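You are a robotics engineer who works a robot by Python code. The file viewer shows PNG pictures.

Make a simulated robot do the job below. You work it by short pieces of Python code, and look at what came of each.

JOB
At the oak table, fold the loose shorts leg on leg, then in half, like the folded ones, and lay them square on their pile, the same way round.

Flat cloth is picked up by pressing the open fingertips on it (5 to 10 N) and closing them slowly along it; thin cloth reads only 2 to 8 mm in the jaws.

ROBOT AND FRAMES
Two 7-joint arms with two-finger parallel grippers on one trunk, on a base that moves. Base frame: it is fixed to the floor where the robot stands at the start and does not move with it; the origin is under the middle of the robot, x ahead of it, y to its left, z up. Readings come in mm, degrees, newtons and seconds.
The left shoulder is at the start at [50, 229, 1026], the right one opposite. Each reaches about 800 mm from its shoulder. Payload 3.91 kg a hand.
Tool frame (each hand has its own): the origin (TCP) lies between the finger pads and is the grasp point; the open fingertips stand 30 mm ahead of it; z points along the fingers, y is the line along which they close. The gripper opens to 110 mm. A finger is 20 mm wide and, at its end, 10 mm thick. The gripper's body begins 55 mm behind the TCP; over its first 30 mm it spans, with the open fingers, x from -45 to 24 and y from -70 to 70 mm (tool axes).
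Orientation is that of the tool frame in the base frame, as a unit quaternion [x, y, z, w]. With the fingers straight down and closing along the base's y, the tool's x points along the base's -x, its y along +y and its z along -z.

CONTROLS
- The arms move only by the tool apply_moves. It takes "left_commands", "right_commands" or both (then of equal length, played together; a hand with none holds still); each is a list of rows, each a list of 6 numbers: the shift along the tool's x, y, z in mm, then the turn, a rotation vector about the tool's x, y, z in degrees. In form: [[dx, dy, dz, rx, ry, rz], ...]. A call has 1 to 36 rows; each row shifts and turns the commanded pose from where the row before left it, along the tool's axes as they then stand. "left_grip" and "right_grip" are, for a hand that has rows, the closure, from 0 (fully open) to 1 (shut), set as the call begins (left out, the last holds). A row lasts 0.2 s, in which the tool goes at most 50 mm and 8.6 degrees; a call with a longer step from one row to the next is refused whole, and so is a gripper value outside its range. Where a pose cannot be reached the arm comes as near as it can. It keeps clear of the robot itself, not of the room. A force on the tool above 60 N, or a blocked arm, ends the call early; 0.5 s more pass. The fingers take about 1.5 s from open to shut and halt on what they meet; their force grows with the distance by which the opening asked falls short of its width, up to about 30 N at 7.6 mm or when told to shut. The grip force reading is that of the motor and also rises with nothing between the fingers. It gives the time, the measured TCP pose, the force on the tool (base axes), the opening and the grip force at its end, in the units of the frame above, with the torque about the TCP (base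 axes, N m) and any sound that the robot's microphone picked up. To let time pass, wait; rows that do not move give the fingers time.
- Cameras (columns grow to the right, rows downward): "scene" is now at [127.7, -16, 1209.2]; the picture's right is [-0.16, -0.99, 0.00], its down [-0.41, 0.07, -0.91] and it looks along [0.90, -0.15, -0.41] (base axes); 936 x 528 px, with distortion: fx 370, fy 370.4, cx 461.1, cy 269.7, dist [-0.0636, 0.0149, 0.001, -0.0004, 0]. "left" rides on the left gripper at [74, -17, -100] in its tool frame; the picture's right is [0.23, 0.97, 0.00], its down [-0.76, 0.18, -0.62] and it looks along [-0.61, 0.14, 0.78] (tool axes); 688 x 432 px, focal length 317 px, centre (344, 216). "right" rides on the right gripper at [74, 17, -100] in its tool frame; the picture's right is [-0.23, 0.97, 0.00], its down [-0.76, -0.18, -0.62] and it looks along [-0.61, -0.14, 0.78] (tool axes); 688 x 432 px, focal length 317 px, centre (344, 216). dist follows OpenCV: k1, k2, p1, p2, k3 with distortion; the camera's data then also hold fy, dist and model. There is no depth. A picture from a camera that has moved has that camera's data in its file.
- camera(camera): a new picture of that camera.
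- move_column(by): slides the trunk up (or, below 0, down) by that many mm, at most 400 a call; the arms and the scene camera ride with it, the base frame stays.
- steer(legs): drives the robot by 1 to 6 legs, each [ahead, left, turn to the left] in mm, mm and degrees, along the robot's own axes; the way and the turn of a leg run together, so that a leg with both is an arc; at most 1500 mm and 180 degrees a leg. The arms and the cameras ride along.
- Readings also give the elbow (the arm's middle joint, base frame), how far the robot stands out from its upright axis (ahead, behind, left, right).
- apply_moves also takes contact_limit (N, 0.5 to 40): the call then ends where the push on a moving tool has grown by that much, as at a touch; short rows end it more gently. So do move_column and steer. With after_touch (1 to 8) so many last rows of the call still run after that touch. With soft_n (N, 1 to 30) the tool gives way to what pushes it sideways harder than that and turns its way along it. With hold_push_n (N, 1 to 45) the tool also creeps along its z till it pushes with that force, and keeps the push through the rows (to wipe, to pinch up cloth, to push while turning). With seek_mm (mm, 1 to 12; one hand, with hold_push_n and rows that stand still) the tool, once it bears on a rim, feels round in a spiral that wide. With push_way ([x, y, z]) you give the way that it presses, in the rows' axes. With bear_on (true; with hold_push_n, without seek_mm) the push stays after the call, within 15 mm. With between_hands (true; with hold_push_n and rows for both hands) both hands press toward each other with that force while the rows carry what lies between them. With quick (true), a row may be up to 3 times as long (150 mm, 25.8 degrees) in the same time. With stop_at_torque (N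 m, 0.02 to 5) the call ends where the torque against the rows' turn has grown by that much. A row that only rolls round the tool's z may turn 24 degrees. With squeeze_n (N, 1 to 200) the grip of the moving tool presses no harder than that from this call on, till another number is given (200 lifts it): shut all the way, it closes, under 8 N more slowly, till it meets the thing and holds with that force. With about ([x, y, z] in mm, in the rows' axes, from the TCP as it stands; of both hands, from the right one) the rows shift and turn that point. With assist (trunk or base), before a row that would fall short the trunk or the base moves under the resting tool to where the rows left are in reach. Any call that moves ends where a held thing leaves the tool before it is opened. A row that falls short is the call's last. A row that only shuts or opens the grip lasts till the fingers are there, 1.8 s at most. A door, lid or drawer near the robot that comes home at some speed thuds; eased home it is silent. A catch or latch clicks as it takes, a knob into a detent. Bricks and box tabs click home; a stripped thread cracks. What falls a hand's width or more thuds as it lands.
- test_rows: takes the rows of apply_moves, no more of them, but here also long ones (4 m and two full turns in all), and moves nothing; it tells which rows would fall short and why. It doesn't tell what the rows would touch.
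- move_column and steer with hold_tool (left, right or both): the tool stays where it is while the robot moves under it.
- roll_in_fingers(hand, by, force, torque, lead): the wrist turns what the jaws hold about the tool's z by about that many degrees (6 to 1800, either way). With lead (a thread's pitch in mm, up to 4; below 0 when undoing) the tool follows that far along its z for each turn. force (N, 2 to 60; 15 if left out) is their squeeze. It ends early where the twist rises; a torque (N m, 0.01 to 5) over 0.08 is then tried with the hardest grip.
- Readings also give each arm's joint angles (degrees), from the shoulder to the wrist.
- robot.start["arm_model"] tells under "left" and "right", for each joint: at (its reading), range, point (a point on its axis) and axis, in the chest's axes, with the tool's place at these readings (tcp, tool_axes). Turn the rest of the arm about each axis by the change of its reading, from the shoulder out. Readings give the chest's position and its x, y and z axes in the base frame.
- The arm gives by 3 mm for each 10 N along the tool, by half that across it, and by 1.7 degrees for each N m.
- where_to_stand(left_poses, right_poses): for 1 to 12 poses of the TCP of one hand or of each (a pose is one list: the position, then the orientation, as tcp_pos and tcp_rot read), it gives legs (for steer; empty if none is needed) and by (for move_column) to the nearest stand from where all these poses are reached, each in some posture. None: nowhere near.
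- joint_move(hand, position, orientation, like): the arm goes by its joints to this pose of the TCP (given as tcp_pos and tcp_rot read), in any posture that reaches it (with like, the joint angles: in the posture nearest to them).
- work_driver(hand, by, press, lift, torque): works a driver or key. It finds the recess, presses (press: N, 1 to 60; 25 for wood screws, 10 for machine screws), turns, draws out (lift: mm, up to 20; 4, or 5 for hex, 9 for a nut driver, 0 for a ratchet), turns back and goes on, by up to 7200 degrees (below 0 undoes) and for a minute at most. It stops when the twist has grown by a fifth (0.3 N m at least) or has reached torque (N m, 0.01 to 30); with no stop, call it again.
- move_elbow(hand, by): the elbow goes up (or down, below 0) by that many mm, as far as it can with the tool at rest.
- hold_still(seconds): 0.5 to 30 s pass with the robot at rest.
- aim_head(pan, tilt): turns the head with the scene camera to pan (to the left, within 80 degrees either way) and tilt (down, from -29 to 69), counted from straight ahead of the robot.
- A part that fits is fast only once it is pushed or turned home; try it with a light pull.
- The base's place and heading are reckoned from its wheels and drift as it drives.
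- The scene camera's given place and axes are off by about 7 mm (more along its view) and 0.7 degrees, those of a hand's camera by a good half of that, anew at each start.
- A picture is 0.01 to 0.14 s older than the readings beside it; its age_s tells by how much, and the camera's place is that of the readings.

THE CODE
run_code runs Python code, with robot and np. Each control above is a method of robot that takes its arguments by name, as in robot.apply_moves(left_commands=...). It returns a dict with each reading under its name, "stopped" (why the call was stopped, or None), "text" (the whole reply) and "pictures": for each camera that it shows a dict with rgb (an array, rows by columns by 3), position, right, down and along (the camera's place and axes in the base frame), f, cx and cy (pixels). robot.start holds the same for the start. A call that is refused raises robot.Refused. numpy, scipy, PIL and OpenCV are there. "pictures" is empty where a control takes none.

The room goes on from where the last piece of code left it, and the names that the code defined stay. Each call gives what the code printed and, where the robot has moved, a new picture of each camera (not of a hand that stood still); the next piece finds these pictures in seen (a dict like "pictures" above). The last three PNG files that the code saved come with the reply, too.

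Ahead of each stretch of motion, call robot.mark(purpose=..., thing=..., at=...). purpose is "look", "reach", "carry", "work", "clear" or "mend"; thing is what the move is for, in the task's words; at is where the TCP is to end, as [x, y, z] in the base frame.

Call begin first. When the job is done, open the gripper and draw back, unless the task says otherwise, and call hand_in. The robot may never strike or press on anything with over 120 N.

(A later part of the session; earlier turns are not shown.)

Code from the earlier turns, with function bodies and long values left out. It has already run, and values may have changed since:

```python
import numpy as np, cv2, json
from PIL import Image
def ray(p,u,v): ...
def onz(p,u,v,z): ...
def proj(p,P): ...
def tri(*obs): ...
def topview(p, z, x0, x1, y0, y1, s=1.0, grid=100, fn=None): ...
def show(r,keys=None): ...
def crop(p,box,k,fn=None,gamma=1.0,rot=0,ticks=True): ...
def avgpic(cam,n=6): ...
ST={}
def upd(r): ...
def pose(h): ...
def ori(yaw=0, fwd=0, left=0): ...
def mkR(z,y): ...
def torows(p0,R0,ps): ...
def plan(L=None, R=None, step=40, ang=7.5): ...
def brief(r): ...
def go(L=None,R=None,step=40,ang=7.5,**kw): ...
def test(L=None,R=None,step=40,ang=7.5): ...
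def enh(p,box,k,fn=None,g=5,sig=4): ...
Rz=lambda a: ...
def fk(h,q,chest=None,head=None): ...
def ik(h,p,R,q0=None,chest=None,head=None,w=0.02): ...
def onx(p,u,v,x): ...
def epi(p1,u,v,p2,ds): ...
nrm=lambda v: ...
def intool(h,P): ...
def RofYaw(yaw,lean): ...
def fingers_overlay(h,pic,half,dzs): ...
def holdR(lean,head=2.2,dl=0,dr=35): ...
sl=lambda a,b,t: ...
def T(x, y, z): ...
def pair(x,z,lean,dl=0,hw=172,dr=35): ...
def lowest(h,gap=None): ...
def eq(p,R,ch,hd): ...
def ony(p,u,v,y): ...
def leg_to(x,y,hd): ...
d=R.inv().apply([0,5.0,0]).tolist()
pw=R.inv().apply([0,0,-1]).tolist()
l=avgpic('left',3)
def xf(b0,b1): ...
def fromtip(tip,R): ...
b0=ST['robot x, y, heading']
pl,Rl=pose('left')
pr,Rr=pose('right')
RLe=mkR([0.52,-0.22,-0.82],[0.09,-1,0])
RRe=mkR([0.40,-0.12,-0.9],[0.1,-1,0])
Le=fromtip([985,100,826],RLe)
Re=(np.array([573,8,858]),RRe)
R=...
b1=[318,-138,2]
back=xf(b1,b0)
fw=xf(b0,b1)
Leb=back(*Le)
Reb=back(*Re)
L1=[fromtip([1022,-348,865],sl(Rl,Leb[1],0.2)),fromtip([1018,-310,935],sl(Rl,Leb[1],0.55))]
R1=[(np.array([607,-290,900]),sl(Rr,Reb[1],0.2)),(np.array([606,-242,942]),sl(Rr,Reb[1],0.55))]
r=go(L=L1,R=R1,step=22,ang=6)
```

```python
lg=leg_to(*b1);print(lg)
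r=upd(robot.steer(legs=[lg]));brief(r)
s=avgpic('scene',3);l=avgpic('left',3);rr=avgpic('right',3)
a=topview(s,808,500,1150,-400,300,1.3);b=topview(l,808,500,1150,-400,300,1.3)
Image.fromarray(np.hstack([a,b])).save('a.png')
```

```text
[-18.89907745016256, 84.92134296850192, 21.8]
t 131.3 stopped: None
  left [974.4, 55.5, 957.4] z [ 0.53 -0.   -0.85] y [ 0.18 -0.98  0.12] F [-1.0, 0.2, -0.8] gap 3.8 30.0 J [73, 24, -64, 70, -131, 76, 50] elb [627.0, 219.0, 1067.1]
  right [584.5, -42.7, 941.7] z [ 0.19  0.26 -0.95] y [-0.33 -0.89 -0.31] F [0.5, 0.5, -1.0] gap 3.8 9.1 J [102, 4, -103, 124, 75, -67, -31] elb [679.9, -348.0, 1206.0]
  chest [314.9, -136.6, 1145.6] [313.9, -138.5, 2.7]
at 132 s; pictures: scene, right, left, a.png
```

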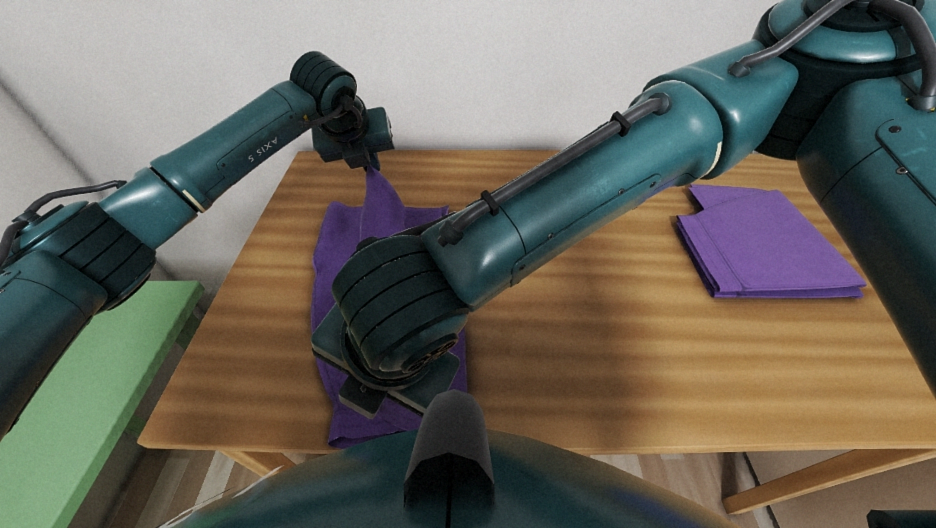

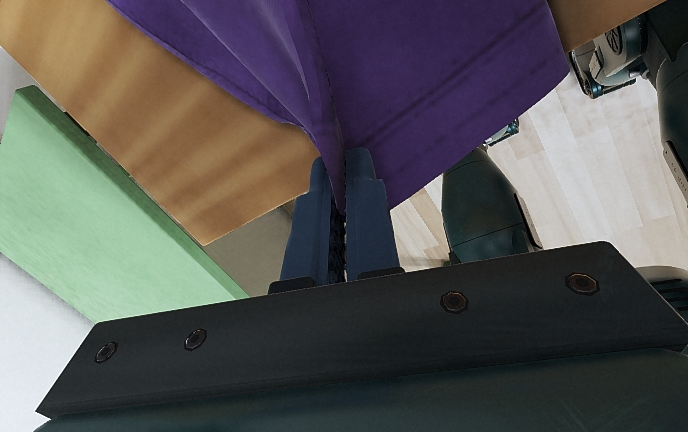

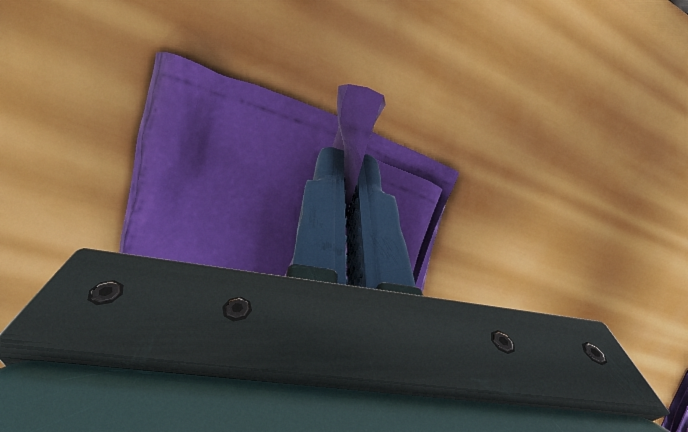

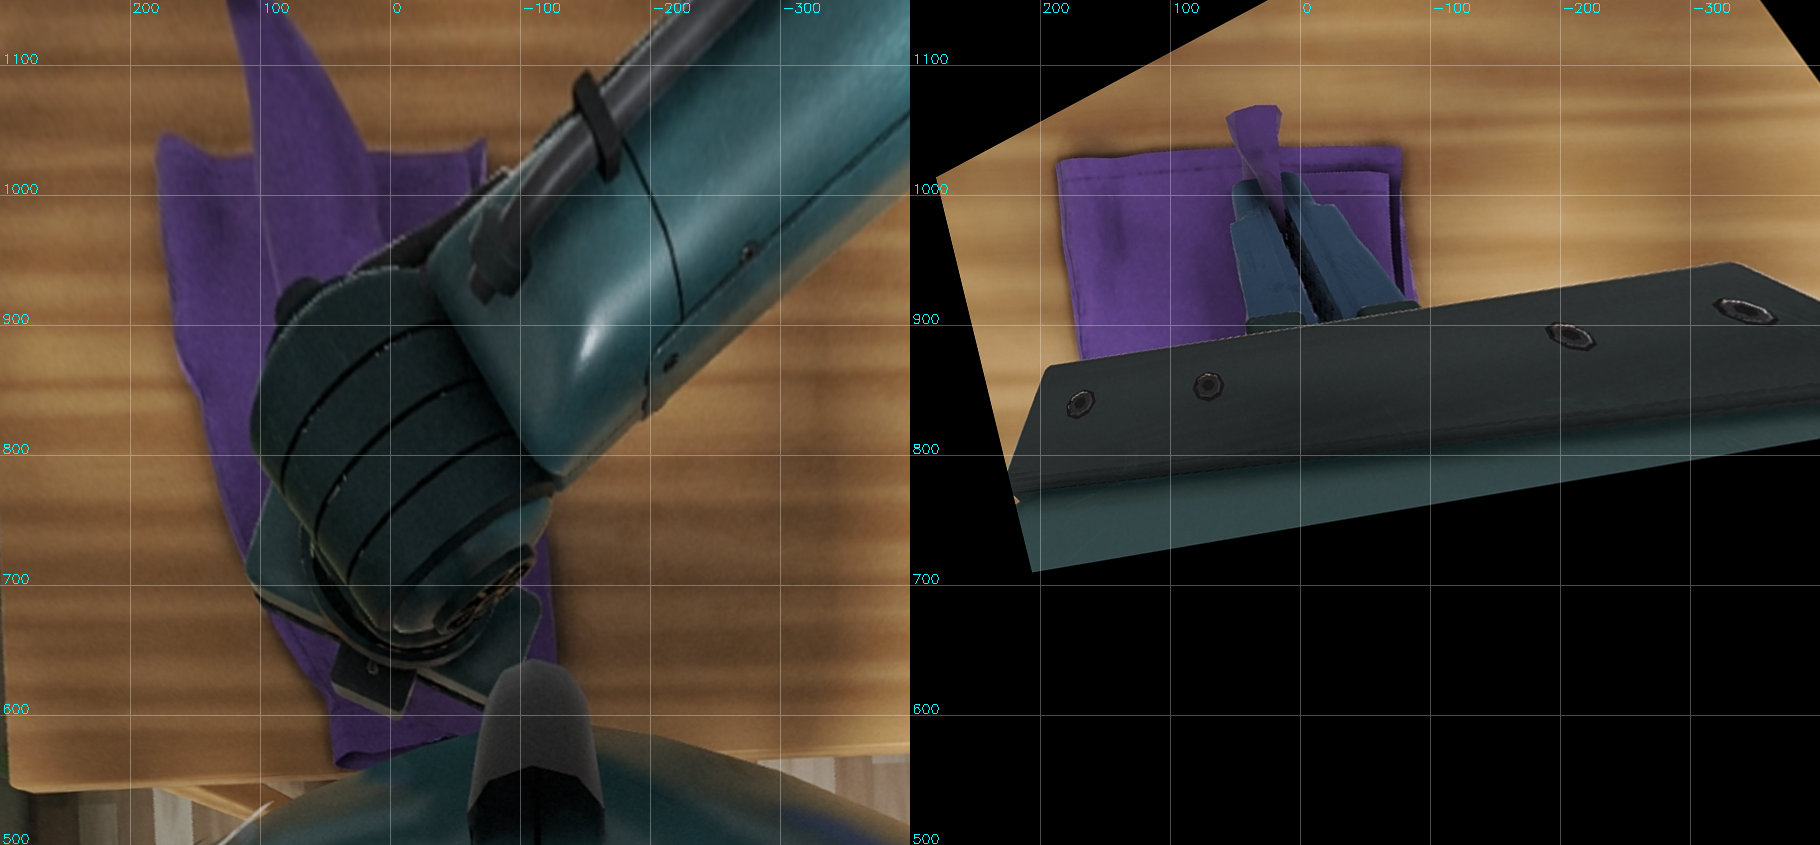

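```python
pl,Rl=pose('left');pr,Rr=pose('right')
Le=fromtip([994,116,828],RLe);Re=(np.array([575,16,860]),RRe)
L2=[fromtip([996,98,885],sl(Rl,RLe,0.6)),Le];R2=[(np.array([580,-8,905]),sl(Rr,RRe,0.6)),Re]
test(L=L2,R=R2)
r=go(L=L2,R=R2,step=18,ang=5)
s=avgpic('scene',3);l=avgpic('left',3);rr=avgpic('right',3)
a=topview(s,812,500,1150,-250,300,1.1);b=topview(l,812,500,1150,-250,300,1.1);c=topview(rr,812,500,1150,-250,300,1.1)
Image.fromarray((255*(np.hstack([a,b,c])/255)**0.7).astype(np.uint8)).save('a.png')
```

```text
every row is in reach
t 134.3 stopped: None
  left [978.2, 123.3, 853.0] z [ 0.52 -0.22 -0.83] y [-0.05 -0.97  0.23] F [-0.7, 0.2, -0.4] gap 3.8 29.8 J [61, 31, -60, 60, -116, 55, 20] elb [591.1, 250.9, 1020.9]
  right [574.5, 16.6, 860.6] z [ 0.4  -0.12 -0.91] y [ 0.04 -0.99  0.15] F [-0.2, 0.8, -0.3] gap 3.8 9.3 J [86, -24, -109, 97, 69, -93, -57] elb [644.1, -207.9, 1121.1]
  chest [314.6, -136.6, 1146.0] [313.9, -138.3, 2.8]
at 134 s; pictures: scene, right, left, a.png
```

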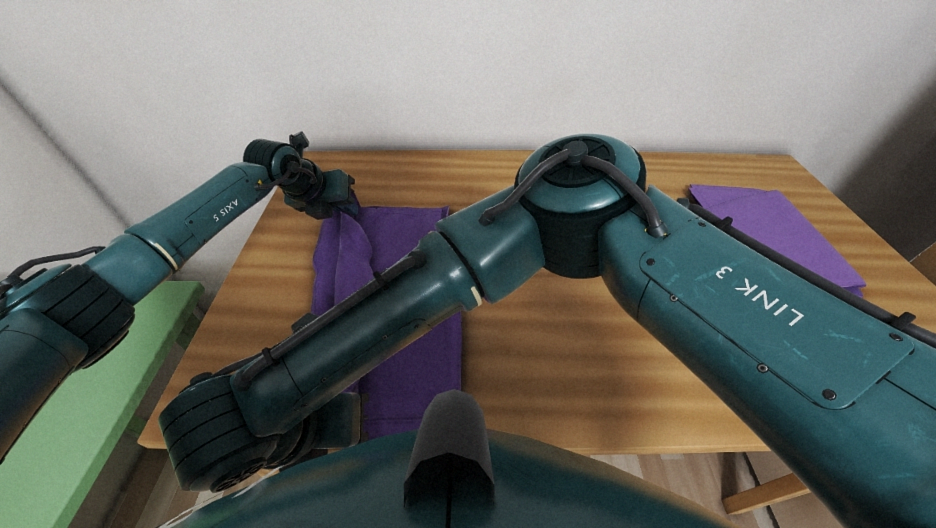

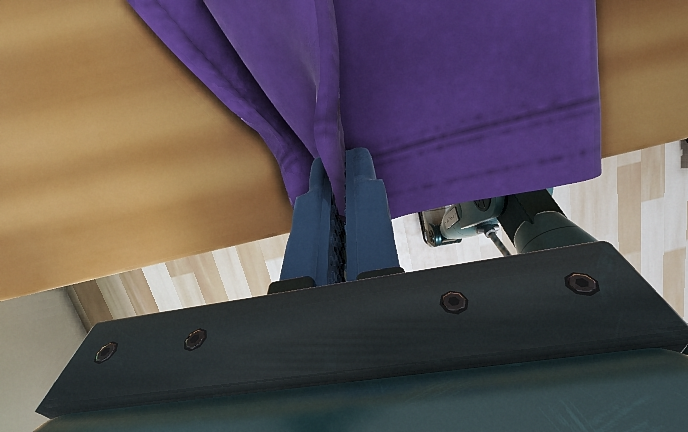

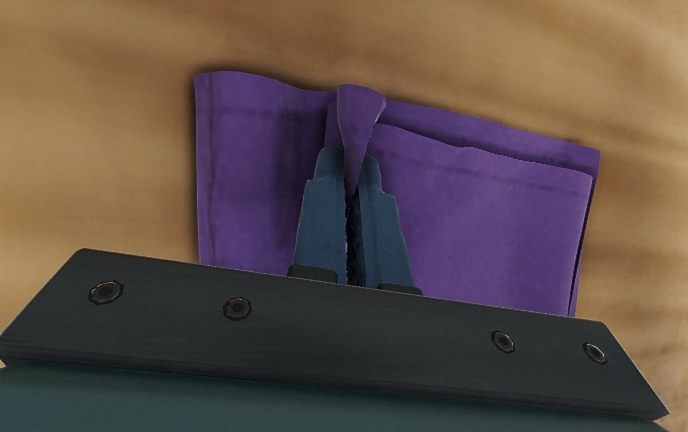

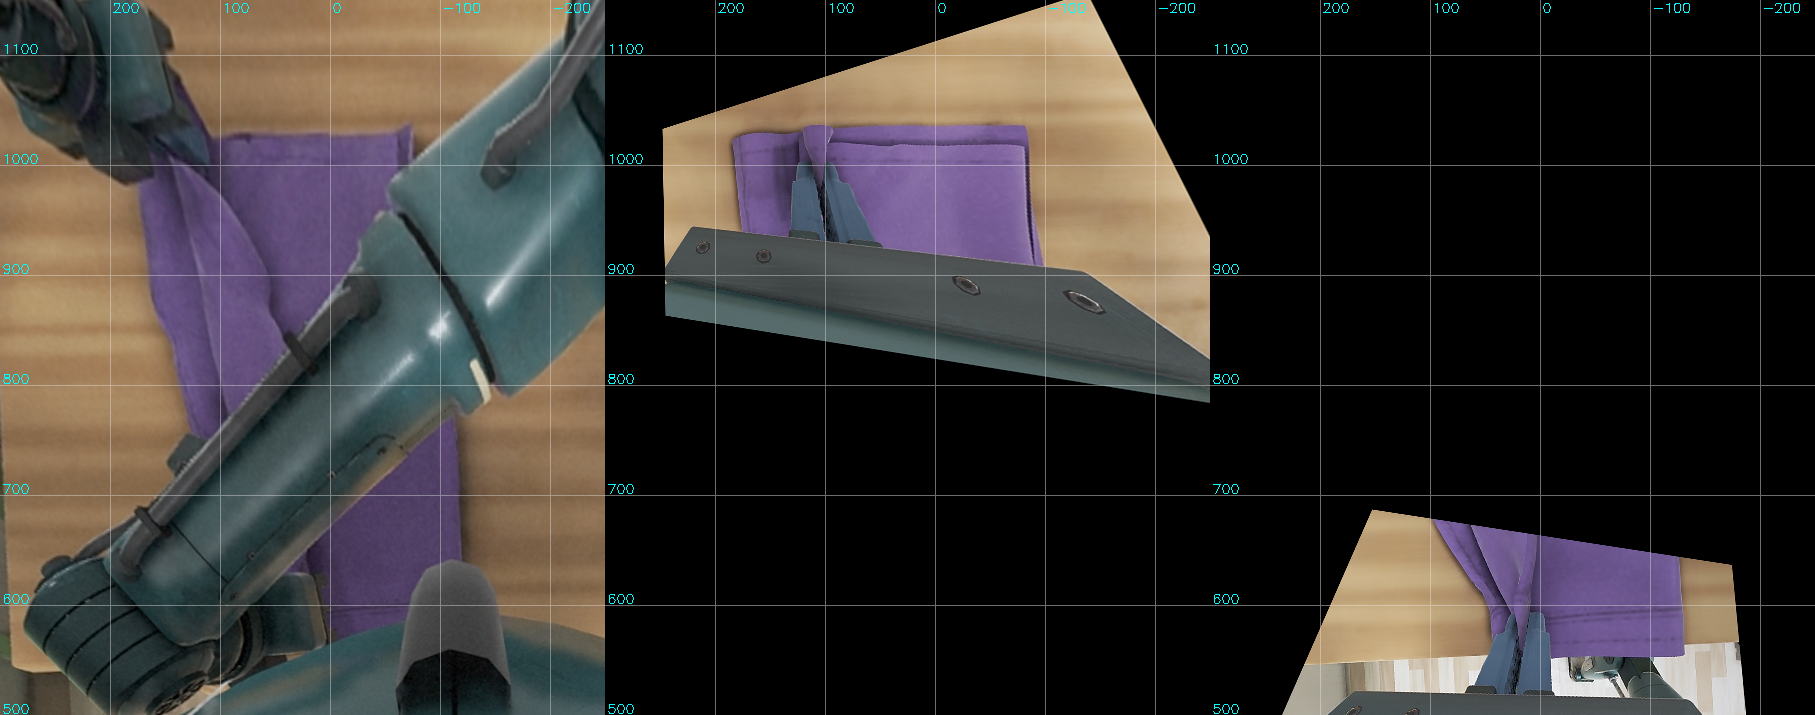

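```python
pl,Rl=pose('left');pr,Rr=pose('right')
L3=[(pl+[7,3,4],Rl),(pl+[14,5,-2],Rl)];R3=[(pr+[3,0,0],Rr),(pr+[6,0,-4],Rr)]
r=go(L=L3,R=R3,step=5)
pl,Rl=pose('left');pr,Rr=pose('right')
L4=[(pl+[0,1,1],Rl),(pl+[0,4,3],Rl),(pl+[0,40,14],Rl),(pl+[-30,60,90],Rl)]
R4=[(pr+[0,0,1],Rr),(pr+[0,1,4],Rr),(pr+[-4,8,42],Rr),(pr+[20,-30,110],Rr)]
test(L=L4,R=R4)
robot.mark(purpose='clear',thing='loose shorts',at=L4[-1][0].round().tolist())
r=go(L=L4,R=R4,step=[10,10,14,30],left_grip=0.6,right_grip=0.72)
s=avgpic('scene',3);l=avgpic('left',3);rr=avgpic('right',3)
a=topview(s,812,500,1150,-250,300,1.1);b=topview(l,812,500,1150,-250,300,1.1);c=topview(rr,812,500,1150,-250,300,1.1)
Image.fromarray((255*(np.hstack([a,b,c])/255)**0.7).astype(np.uint8)).save('a.png')
```

```text
t 135.3 stopped: None
  left [991.8, 126.7, 851.4] z [ 0.52 -0.22 -0.83] y [-0.05 -0.97  0.23] F [-1.8, 0.1, 0.0] gap 3.8 30.1 J [62, 28, -59, 54, -115, 54, 16] elb [600.9, 238.1, 1025.0]
  right [581.2, 16.9, 857.0] z [ 0.4  -0.12 -0.91] y [ 0.03 -0.99  0.15] F [0.5, 0.5, -0.6] gap 3.8 8.9 J [86, -23, -109, 96, 69, -92, -58] elb [645.0, -210.2, 1119.8]
  chest [314.8, -136.6, 1146.0] [313.9, -138.3, 2.8]
every row is in reach
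t 137.5 stopped: None
  left [961.7, 187.9, 940.8] z [ 0.52 -0.22 -0.82] y [-0.05 -0.97  0.23] F [-0.4, 0.6, -0.5] gap 43.8 0.0 J [66, 41, -56, 68, -109, 65, 16] elb [571.9, 297.0, 1057.9]
  right [601.0, -13.5, 966.2] z [ 0.4  -0.12 -0.91] y [ 0.04 -0.99  0.15] F [0.2, 0.3, -0.8] gap 30.8 0.0 J [96, -14, -94, 106, 78, -102, -62] elb [665.2, -253.1, 1175.0]
  chest [314.8, -136.5, 1146.0] [313.9, -138.2, 2.8]
at 138 s; pictures: scene, right, left, a.png
```

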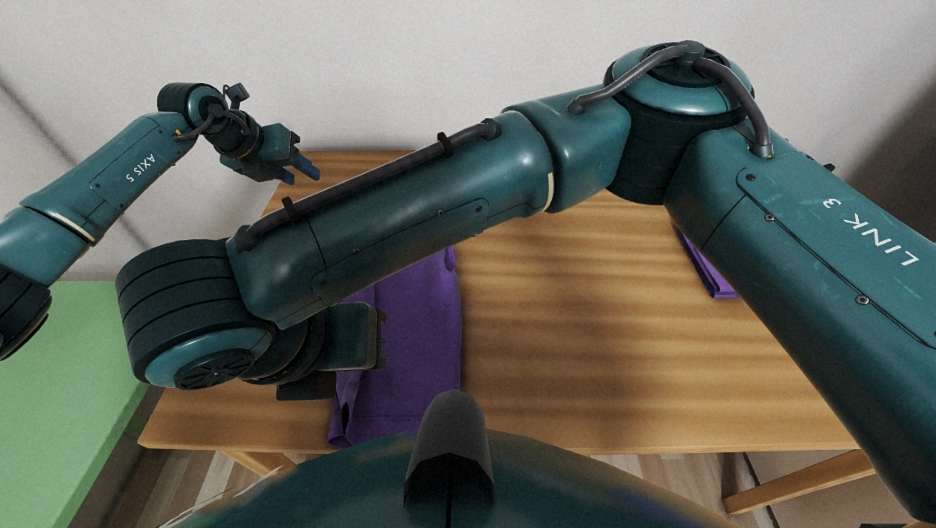

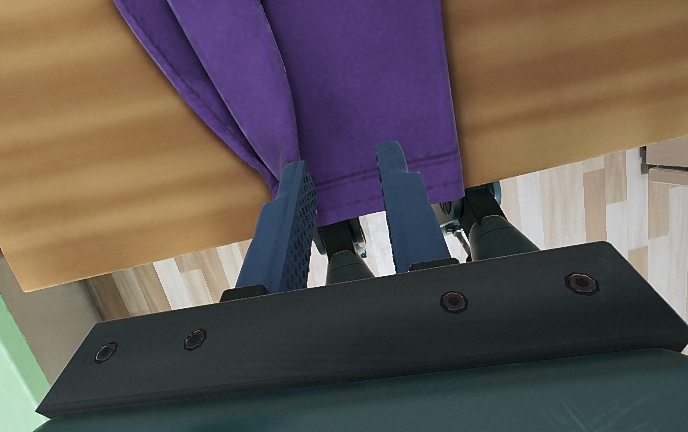

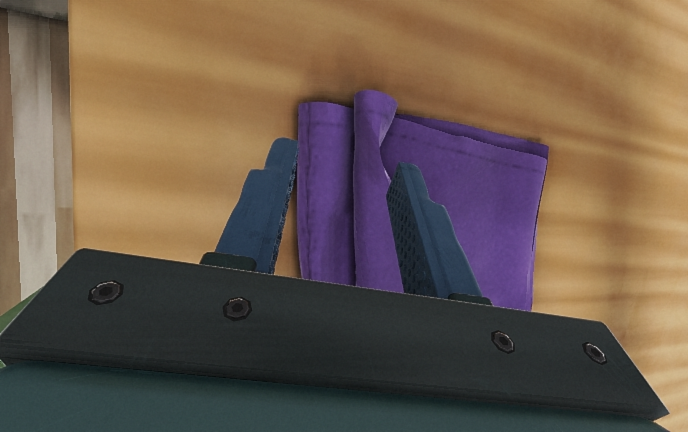

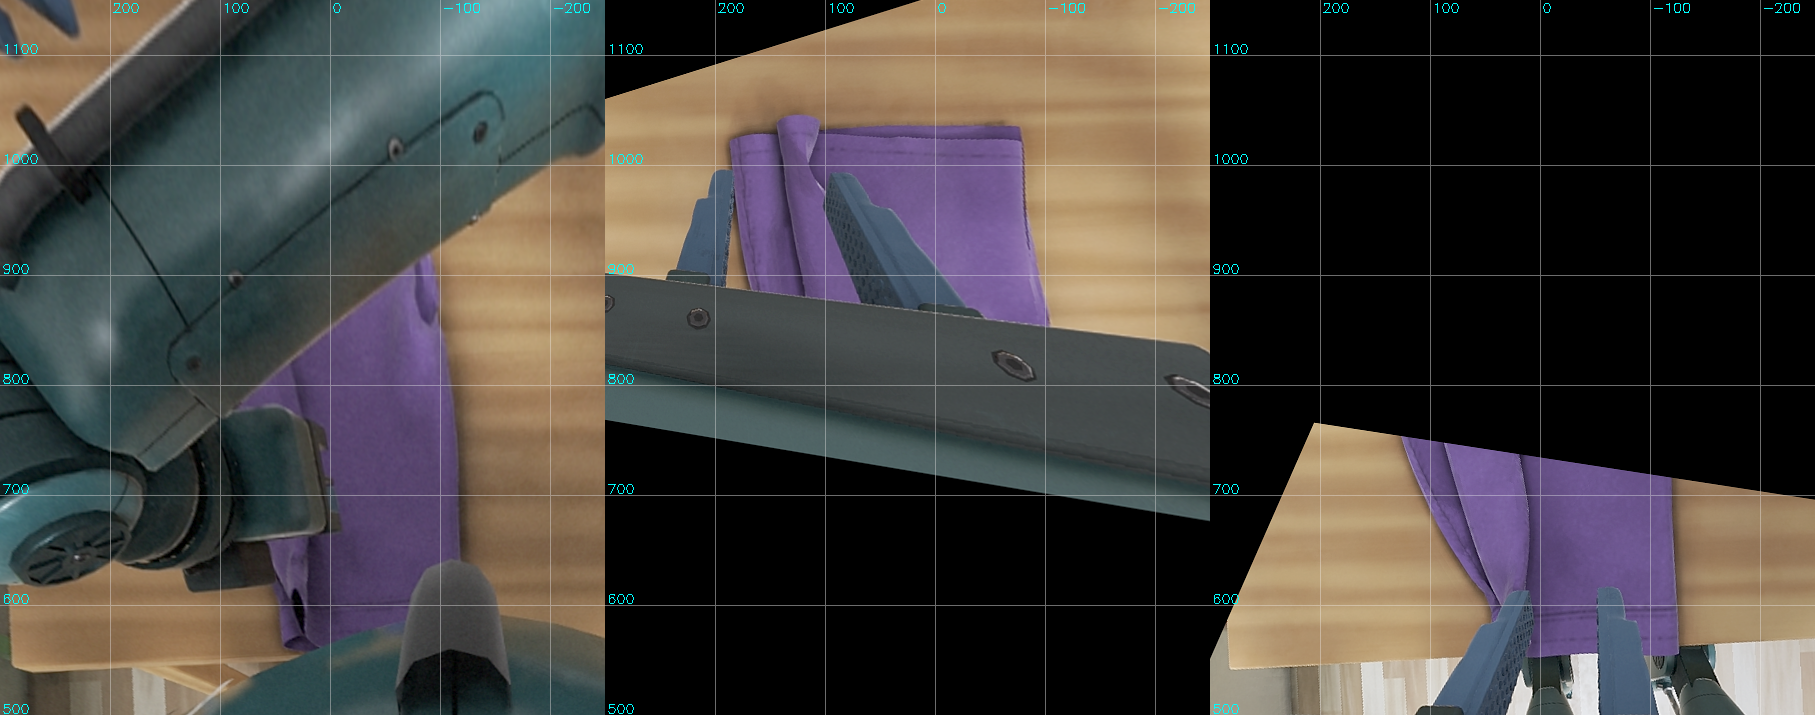

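```python
pr,Rr=pose('right')
Rh=mkR([0.3,0.35,-0.89],[0,-1,0])
W=[([730,-200,1010],Rh)]
test(R=W)
robot.mark(purpose='reach',thing='loose shorts',at=[730,-200,1010])
r=go(R=W)
s=avgpic('scene',6);l=avgpic('left',3);rr=avgpic('right',6)
a=topview(s,820,500,1150,-250,300,1.4,grid=50);c=topview(rr,820,500,1150,-250,300,1.4,grid=50)
Image.fromarray((255*(np.hstack([a,c])/255)**0.7).astype(np.uint8)).save('a.png')
a=crop(s,(290,180,490,460),4,gamma=0.6);b=enh(s,(290,180,490,460),4,g=4,sig=3)
Image.fromarray(np.hstack([a,b])).save('b.png')
```

```text
every row is in reach
t 139.2 stopped: None
  left [961.7, 188.0, 940.5] z [ 0.52 -0.22 -0.82] y [-0.05 -0.97  0.23] F [-0.4, 0.6, -0.1] gap 43.8 0.0 J [66, 41, -56, 68, -109, 65, 16] elb [571.9, 297.0, 1057.9]
  right [730.6, -201.0, 1010.0] z [ 0.3   0.36 -0.89] y [ 0.11 -0.93 -0.34] F [0.1, 0.2, -0.5] gap 30.8 0.1 J [90, 46, -83, 126, 79, -72, -100] elb [615.0, -561.9, 1147.0]
  chest [314.8, -136.3, 1146.0] [313.9, -138.3, 2.8]
at 139 s; pictures: scene, right, a.png, b.png
```

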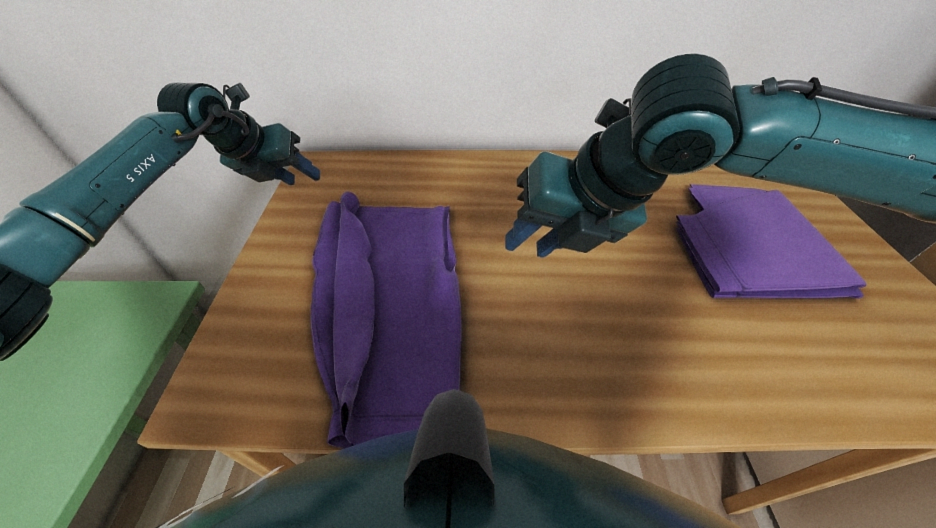

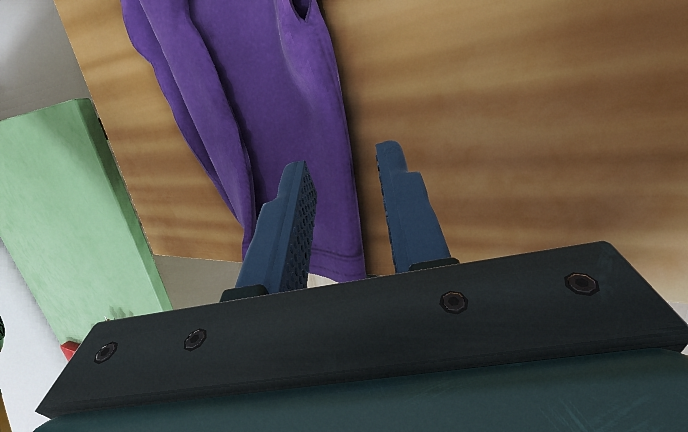

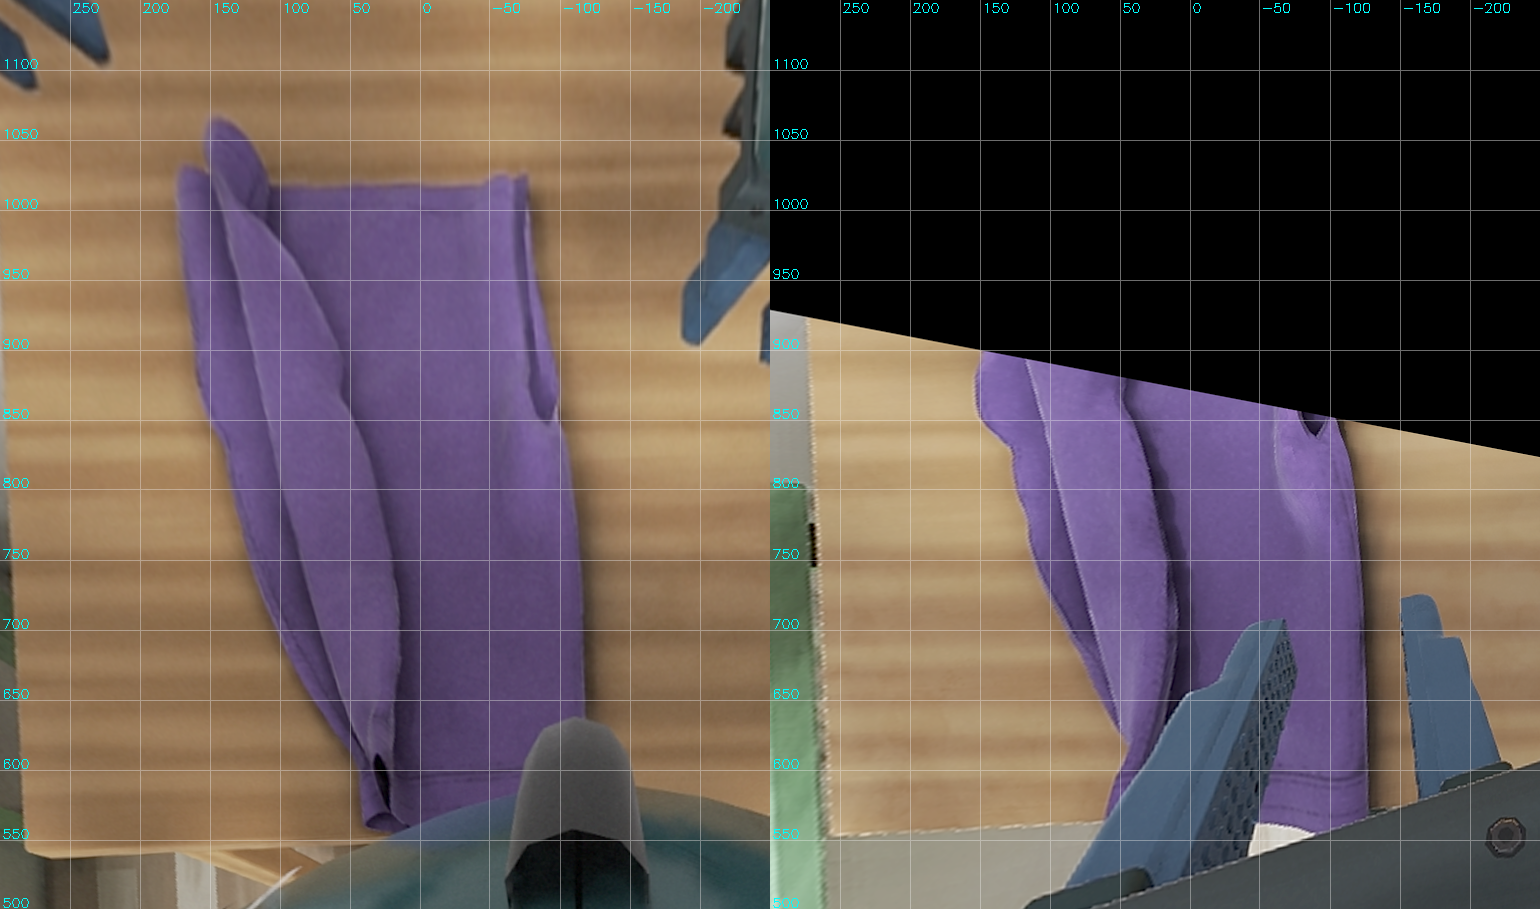

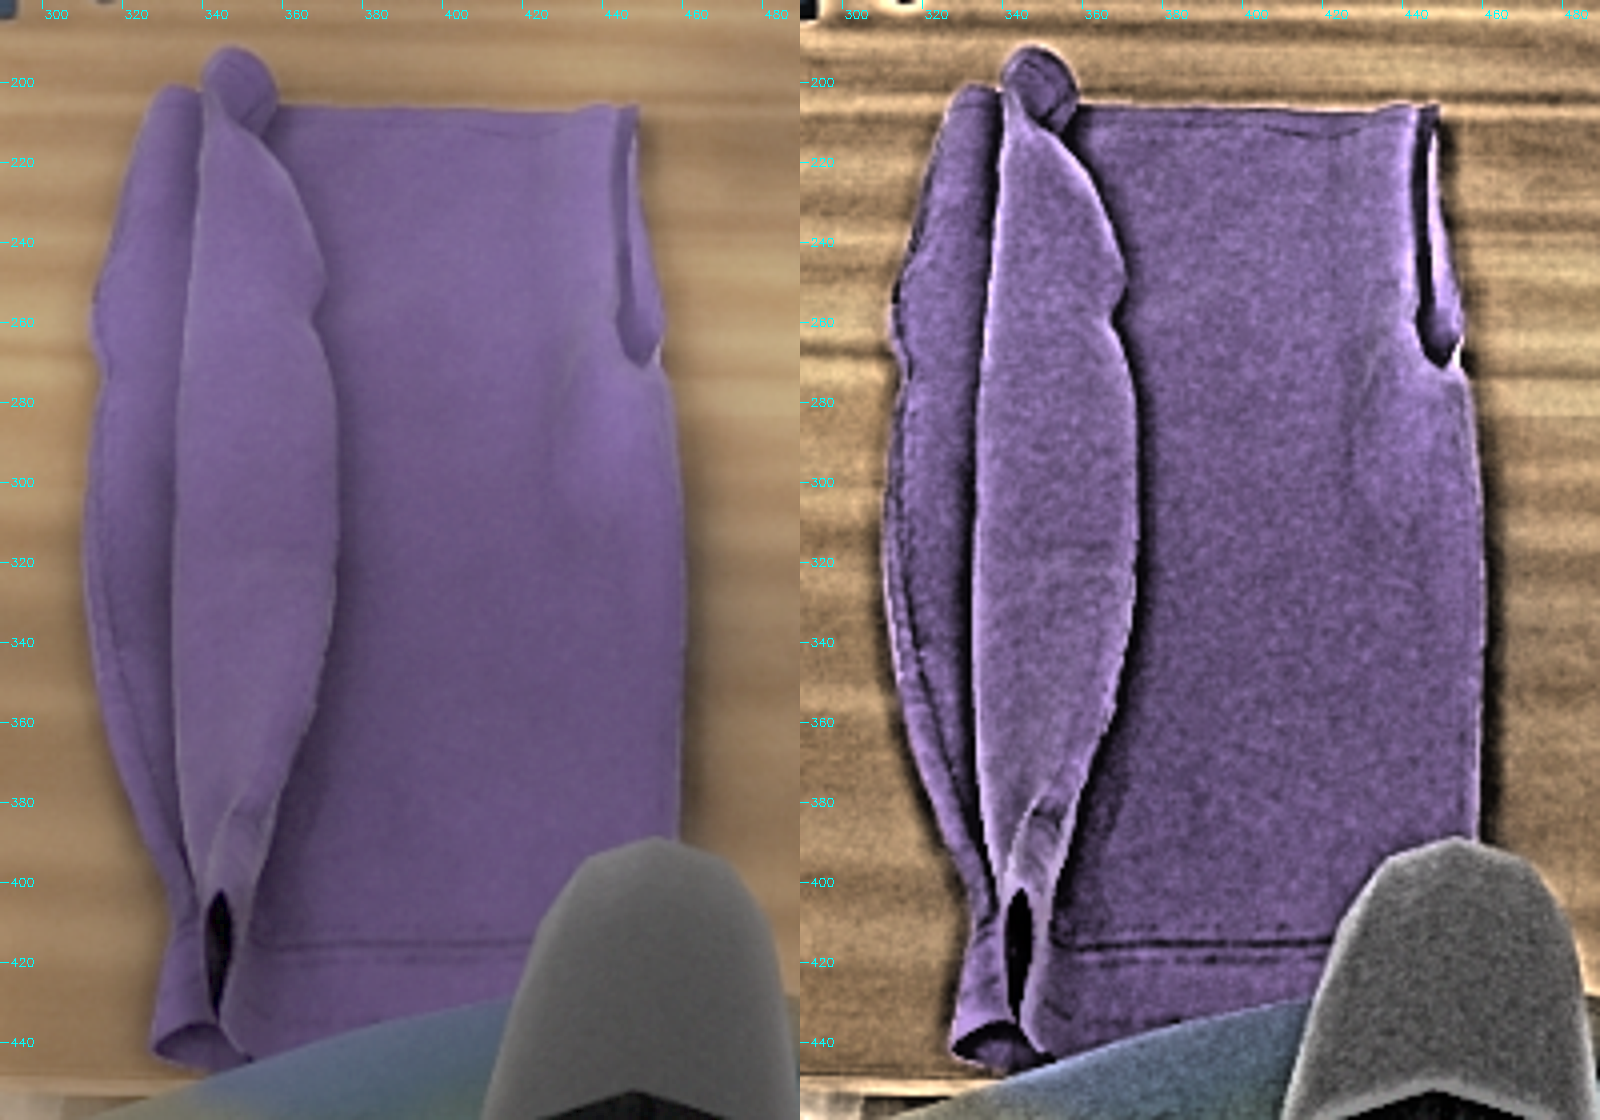

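```python
crop(rr,(100,0,380,290),4,'a.png',gamma=0.6)
crop(l,(280,70,450,300),5,'b.png',gamma=0.6)
for z in(815,825,835,845):
    P=onz(s,367,260,z);print(z,P.round(),proj(rr,P).round(),proj(l,P).round())
for z in(815,825,835,845):
    P=onz(s,449,271,z);print('crotch',z,P.round(),proj(rr,P).round())
# flap edge: rays of the head camera against the right camera's curve
for uv in[(374,290),(374,310),(371,340),(365,365)]:
    print(uv,[(z,onz(s,*uv,z).round()[:2].tolist(),proj(rr,onz(s,*uv,z))[0].round().tolist()) for z in(815,830,845)])
```

```text
815 [871.  59. 815.] [[185.  13.]] [[413. 297.]]
825 [862.  55. 825.] [[182.  20.]] [[420. 311.]]
835 [853.  51. 835.] [[179.  28.]] [[429. 326.]]
845 [844.  47. 845.] [[177.  37.]] [[437. 341.]]
crotch 815 [853. -89. 815.] [[304.   3.]]
crotch 825 [844. -89. 825.] [[300.  12.]]
crotch 835 [835. -90. 835.] [[297.  22.]]
crotch 845 [826. -91. 845.] [[293.  32.]]
(374, 290) [(815, [804.0, 32.0], [218.0, 77.0]), (830, [792.0, 27.0], [214.0, 88.0]), (845, [781.0, 22.0], [210.0, 100.0])]
(374, 310) [(815, [764.0, 24.0], [232.0, 113.0]), (830, [754.0, 19.0], [228.0, 124.0]), (845, [743.0, 14.0], [224.0, 135.0])]
(371, 340) [(815, [710.0, 17.0], [247.0, 159.0]), (830, [701.0, 13.0], [243.0, 169.0]), (845, [692.0, 8.0], [239.0, 180.0])]
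(365, 365) [(815, [669.0, 17.0], [254.0, 191.0]), (830, [661.0, 13.0], [250.0, 201.0]), (845, [654.0, 8.0], [246.0, 211.0])]
at 139 s; pictures: a.png, b.png
```

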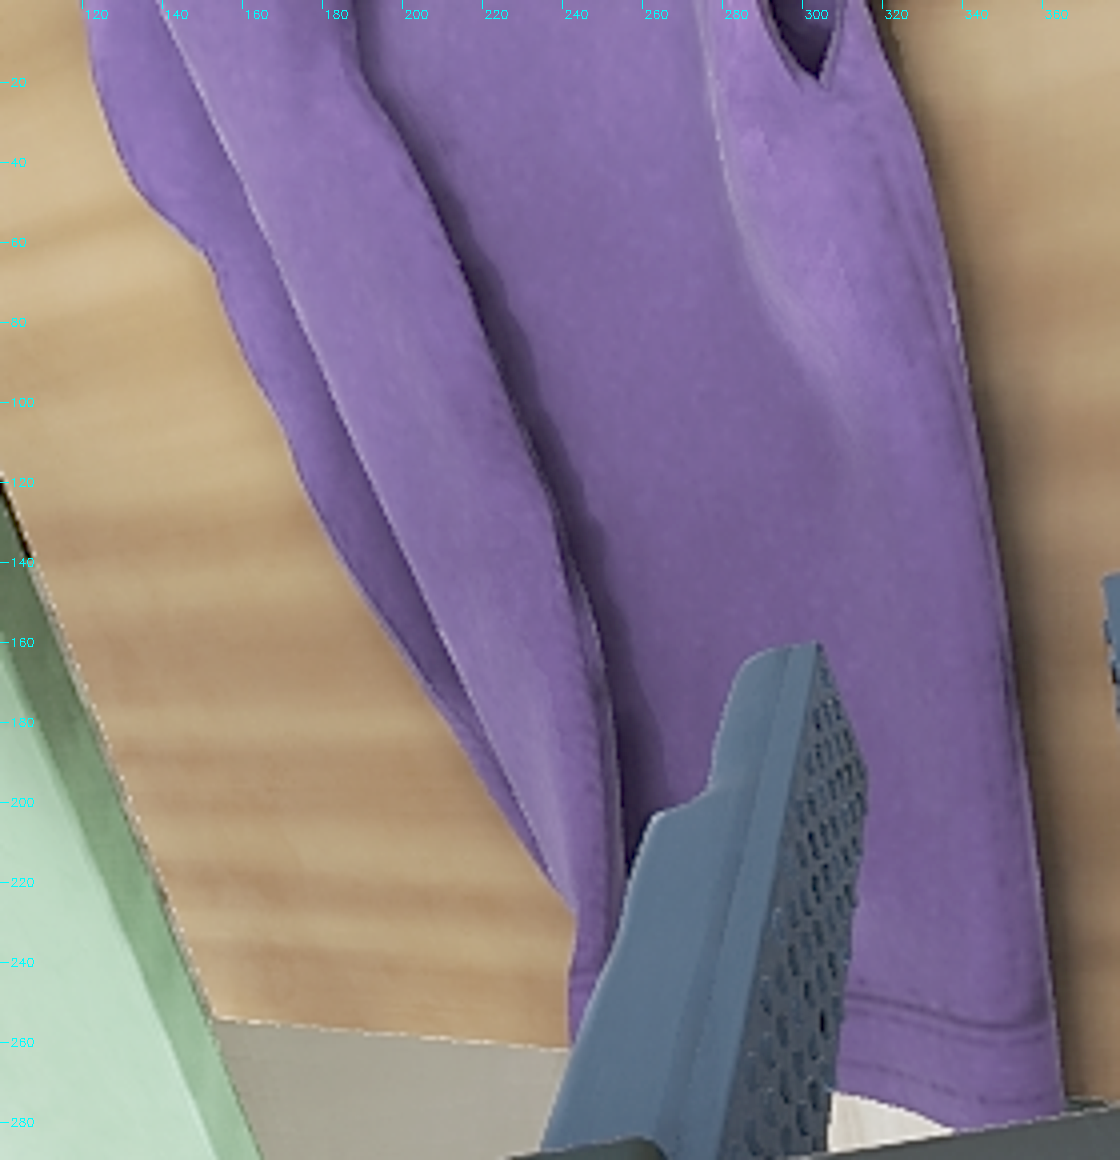

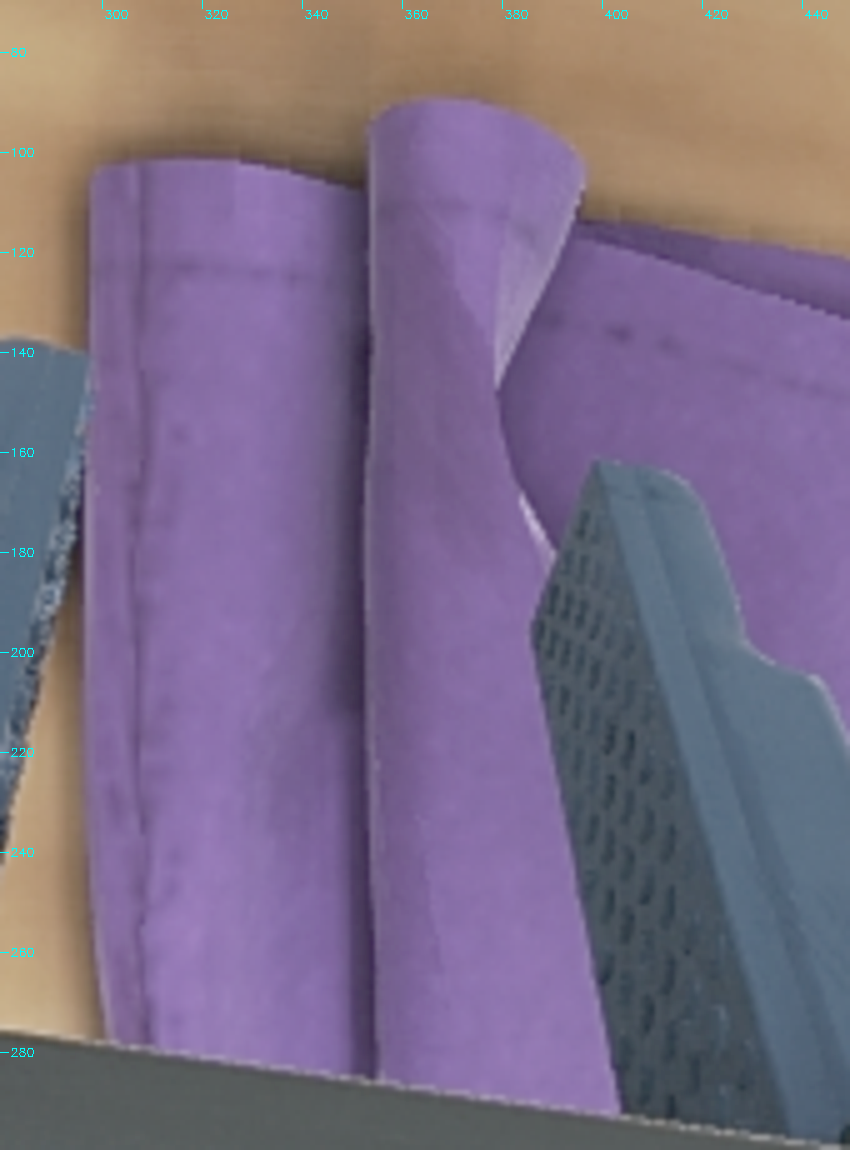

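```python
a_=nrm([-0.24,0.97,0]);Z=np.array([0,0,1.])
def leanR(deg,a=a_,fwd=0):
    t=np.radians(deg);R=mkR(np.sin(t)*a-np.cos(t)*Z,-(np.cos(t)*a+np.sin(t)*Z));return R
Rs=leanR(42);E=np.array([818,40,820.])
def fromcorner(c,R,g=16): return (np.array(c,float)-R.apply([0,g+10,30]),R)
c0=E-22*a_;c0[2]=811
W=[([880,90,930],sl(pose('left')[1],Rs,0.5)),fromcorner(c0+[0,0,22],Rs)]
print(W[-1][0])
test(L=W+[fromcorner(c0,Rs),fromcorner(c0+38*a_,Rs),fromtip([805,92,845],leanR(0)),fromtip([801,112,828],leanR(-40))])
```

```text
[823.46461666  17.91384102 872.69174053]
every row is in reach
at 139 s; pictures: scene
```

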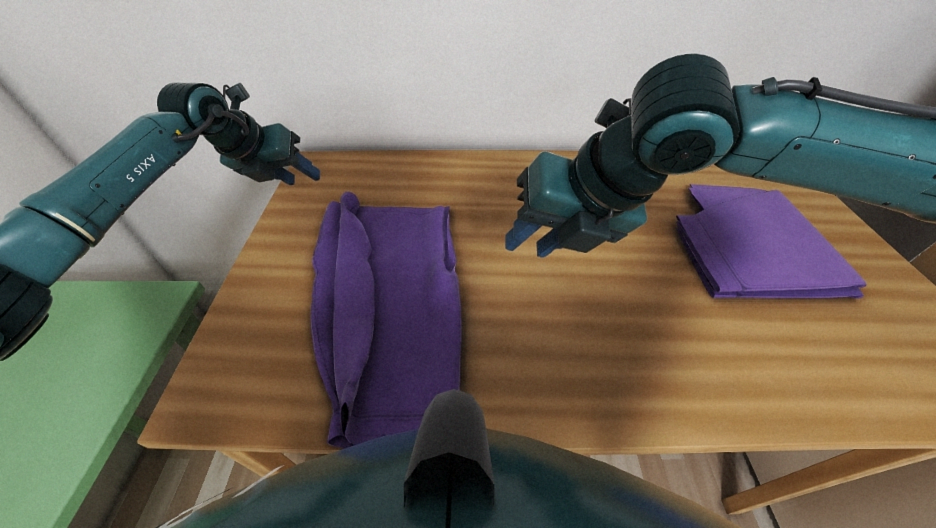

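```python
robot.mark(purpose='mend',thing='rolled side seam of the loose shorts',at=[815,55,851])
r=go(L=W,left_grip=0.71)
l=avgpic('left',4);rr=avgpic('right',4)
im=l['rgb'].copy()
for P in[E,E+30*a_,[845,48,820],[790,31,820]]:
    cv2.circle(im,tuple(proj(l,P)[0].round().astype(int).tolist()),2,(255,255,0),-1)
crop(im,(150,0,550,290),3,'a.png',gamma=0.6);
```

```text
t 141.6 stopped: None
  left [824.0, 16.9, 873.3] z [-0.16  0.65 -0.74] y [ 0.18 -0.72 -0.67] F [-0.6, 0.1, 0.0] gap 31.8 0.0 J [79, 4, -98, 57, -112, 115, 64] elb [657.1, 110.0, 1084.1]
  right [730.1, -200.3, 1009.8] z [ 0.3   0.35 -0.89] y [ 0.11 -0.94 -0.33] F [-0.2, 0.5, -0.8] gap 30.8 0.0 J [90, 46, -83, 126, 79, -73, -99] elb [615.0, -561.2, 1146.8]
  chest [314.6, -136.5, 1144.7] [313.9, -138.3, 2.8]
at 142 s; pictures: scene, left, a.png
```

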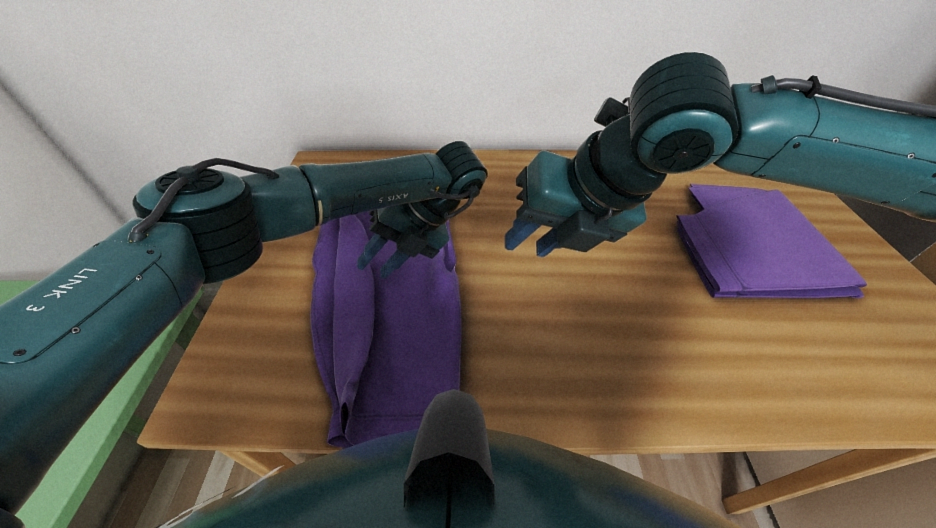

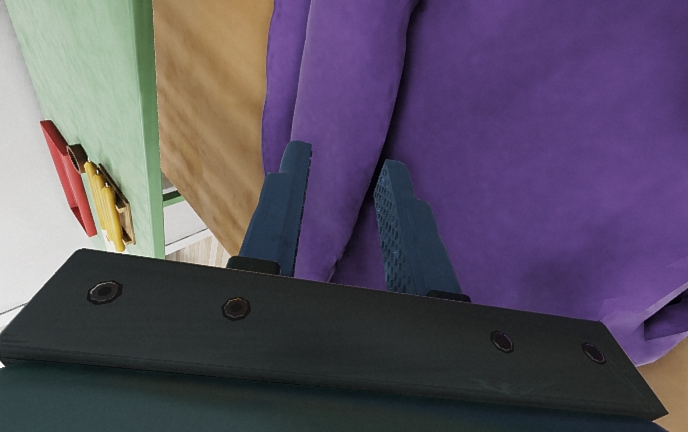

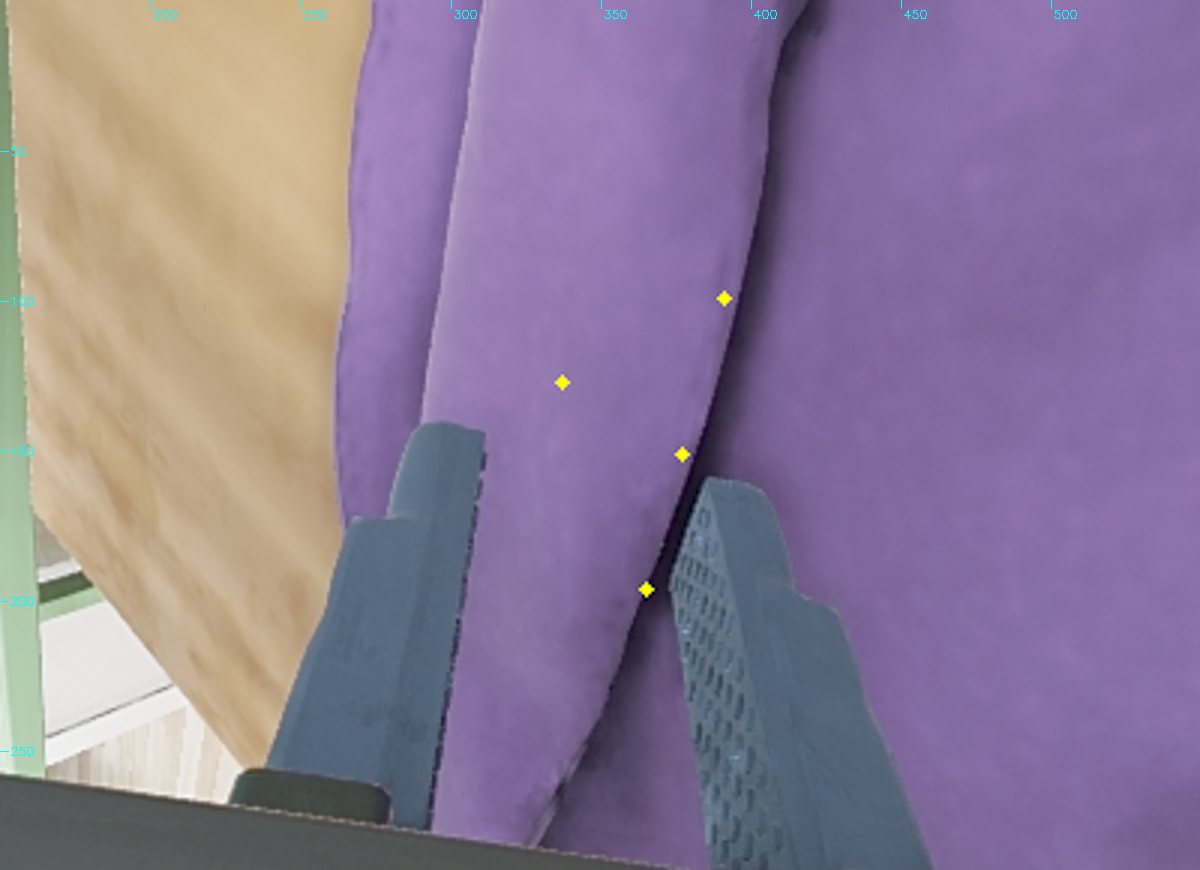

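```python
c1=c0.copy();c1[2]=806
r=go(L=[fromcorner(c0+[0,0,8],Rs),fromcorner(c1,Rs)],step=[7,3],contact_limit=2)
zl=lowest('left');print('touch',zl)
p,R=pose('left')
up=max(1.0,810.5-zl)
r=go(L=[(p+[0,0,up]+4*a_,Rs),(p+[0,0,up]+38*a_,Rs)],step=9)
l=avgpic('left',3);crop(l,(150,0,550,290),3,'a.png',gamma=0.6);
```

```text
t 143.9 stopped: stopped in row 8 (left hand): the force on the tool changed by as much as was asked; the commanded pose now lies on the row's line, as far along as the tool got
  left [823.6, 17.8, 848.4] z [-0.16  0.65 -0.74] y [ 0.18 -0.72 -0.67] F [-0.1, -0.2, 1.1] gap 31.5 0.1 J [83, 1, -113, 54, -100, 106, 65] elb [660.8, 95.7, 1100.8]
  right [729.8, -200.3, 1009.4] z [ 0.3   0.35 -0.89] y [ 0.11 -0.94 -0.33] F [0.1, 0.2, -0.5] gap 30.8 0.1 J [90, 46, -83, 126, 79, -73, -99] elb [615.0, -561.2, 1146.8]
  chest [314.6, -136.4, 1145.8] [313.9, -138.3, 2.8]
touch 808.8684135735292
t 145.3 stopped: None
  left [814.5, 54.8, 849.4] z [-0.16  0.65 -0.75] y [ 0.18 -0.72 -0.67] F [-0.2, -0.7, 0.2] gap 31.8 0.2 J [85, 8, -113, 63, -100, 105, 67] elb [659.2, 135.8, 1110.0]
  right [729.9, -200.4, 1009.5] z [ 0.3   0.35 -0.89] y [ 0.11 -0.94 -0.33] F [0.1, 0.3, -0.7] gap 30.8 0.0 J [90, 46, -83, 126, 79, -73, -99] elb [615.0, -561.2, 1146.8]
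  chest [314.7, -136.4, 1145.9] [313.9, -138.3, 2.8]
at 145 s; pictures: scene, left, a.png
```

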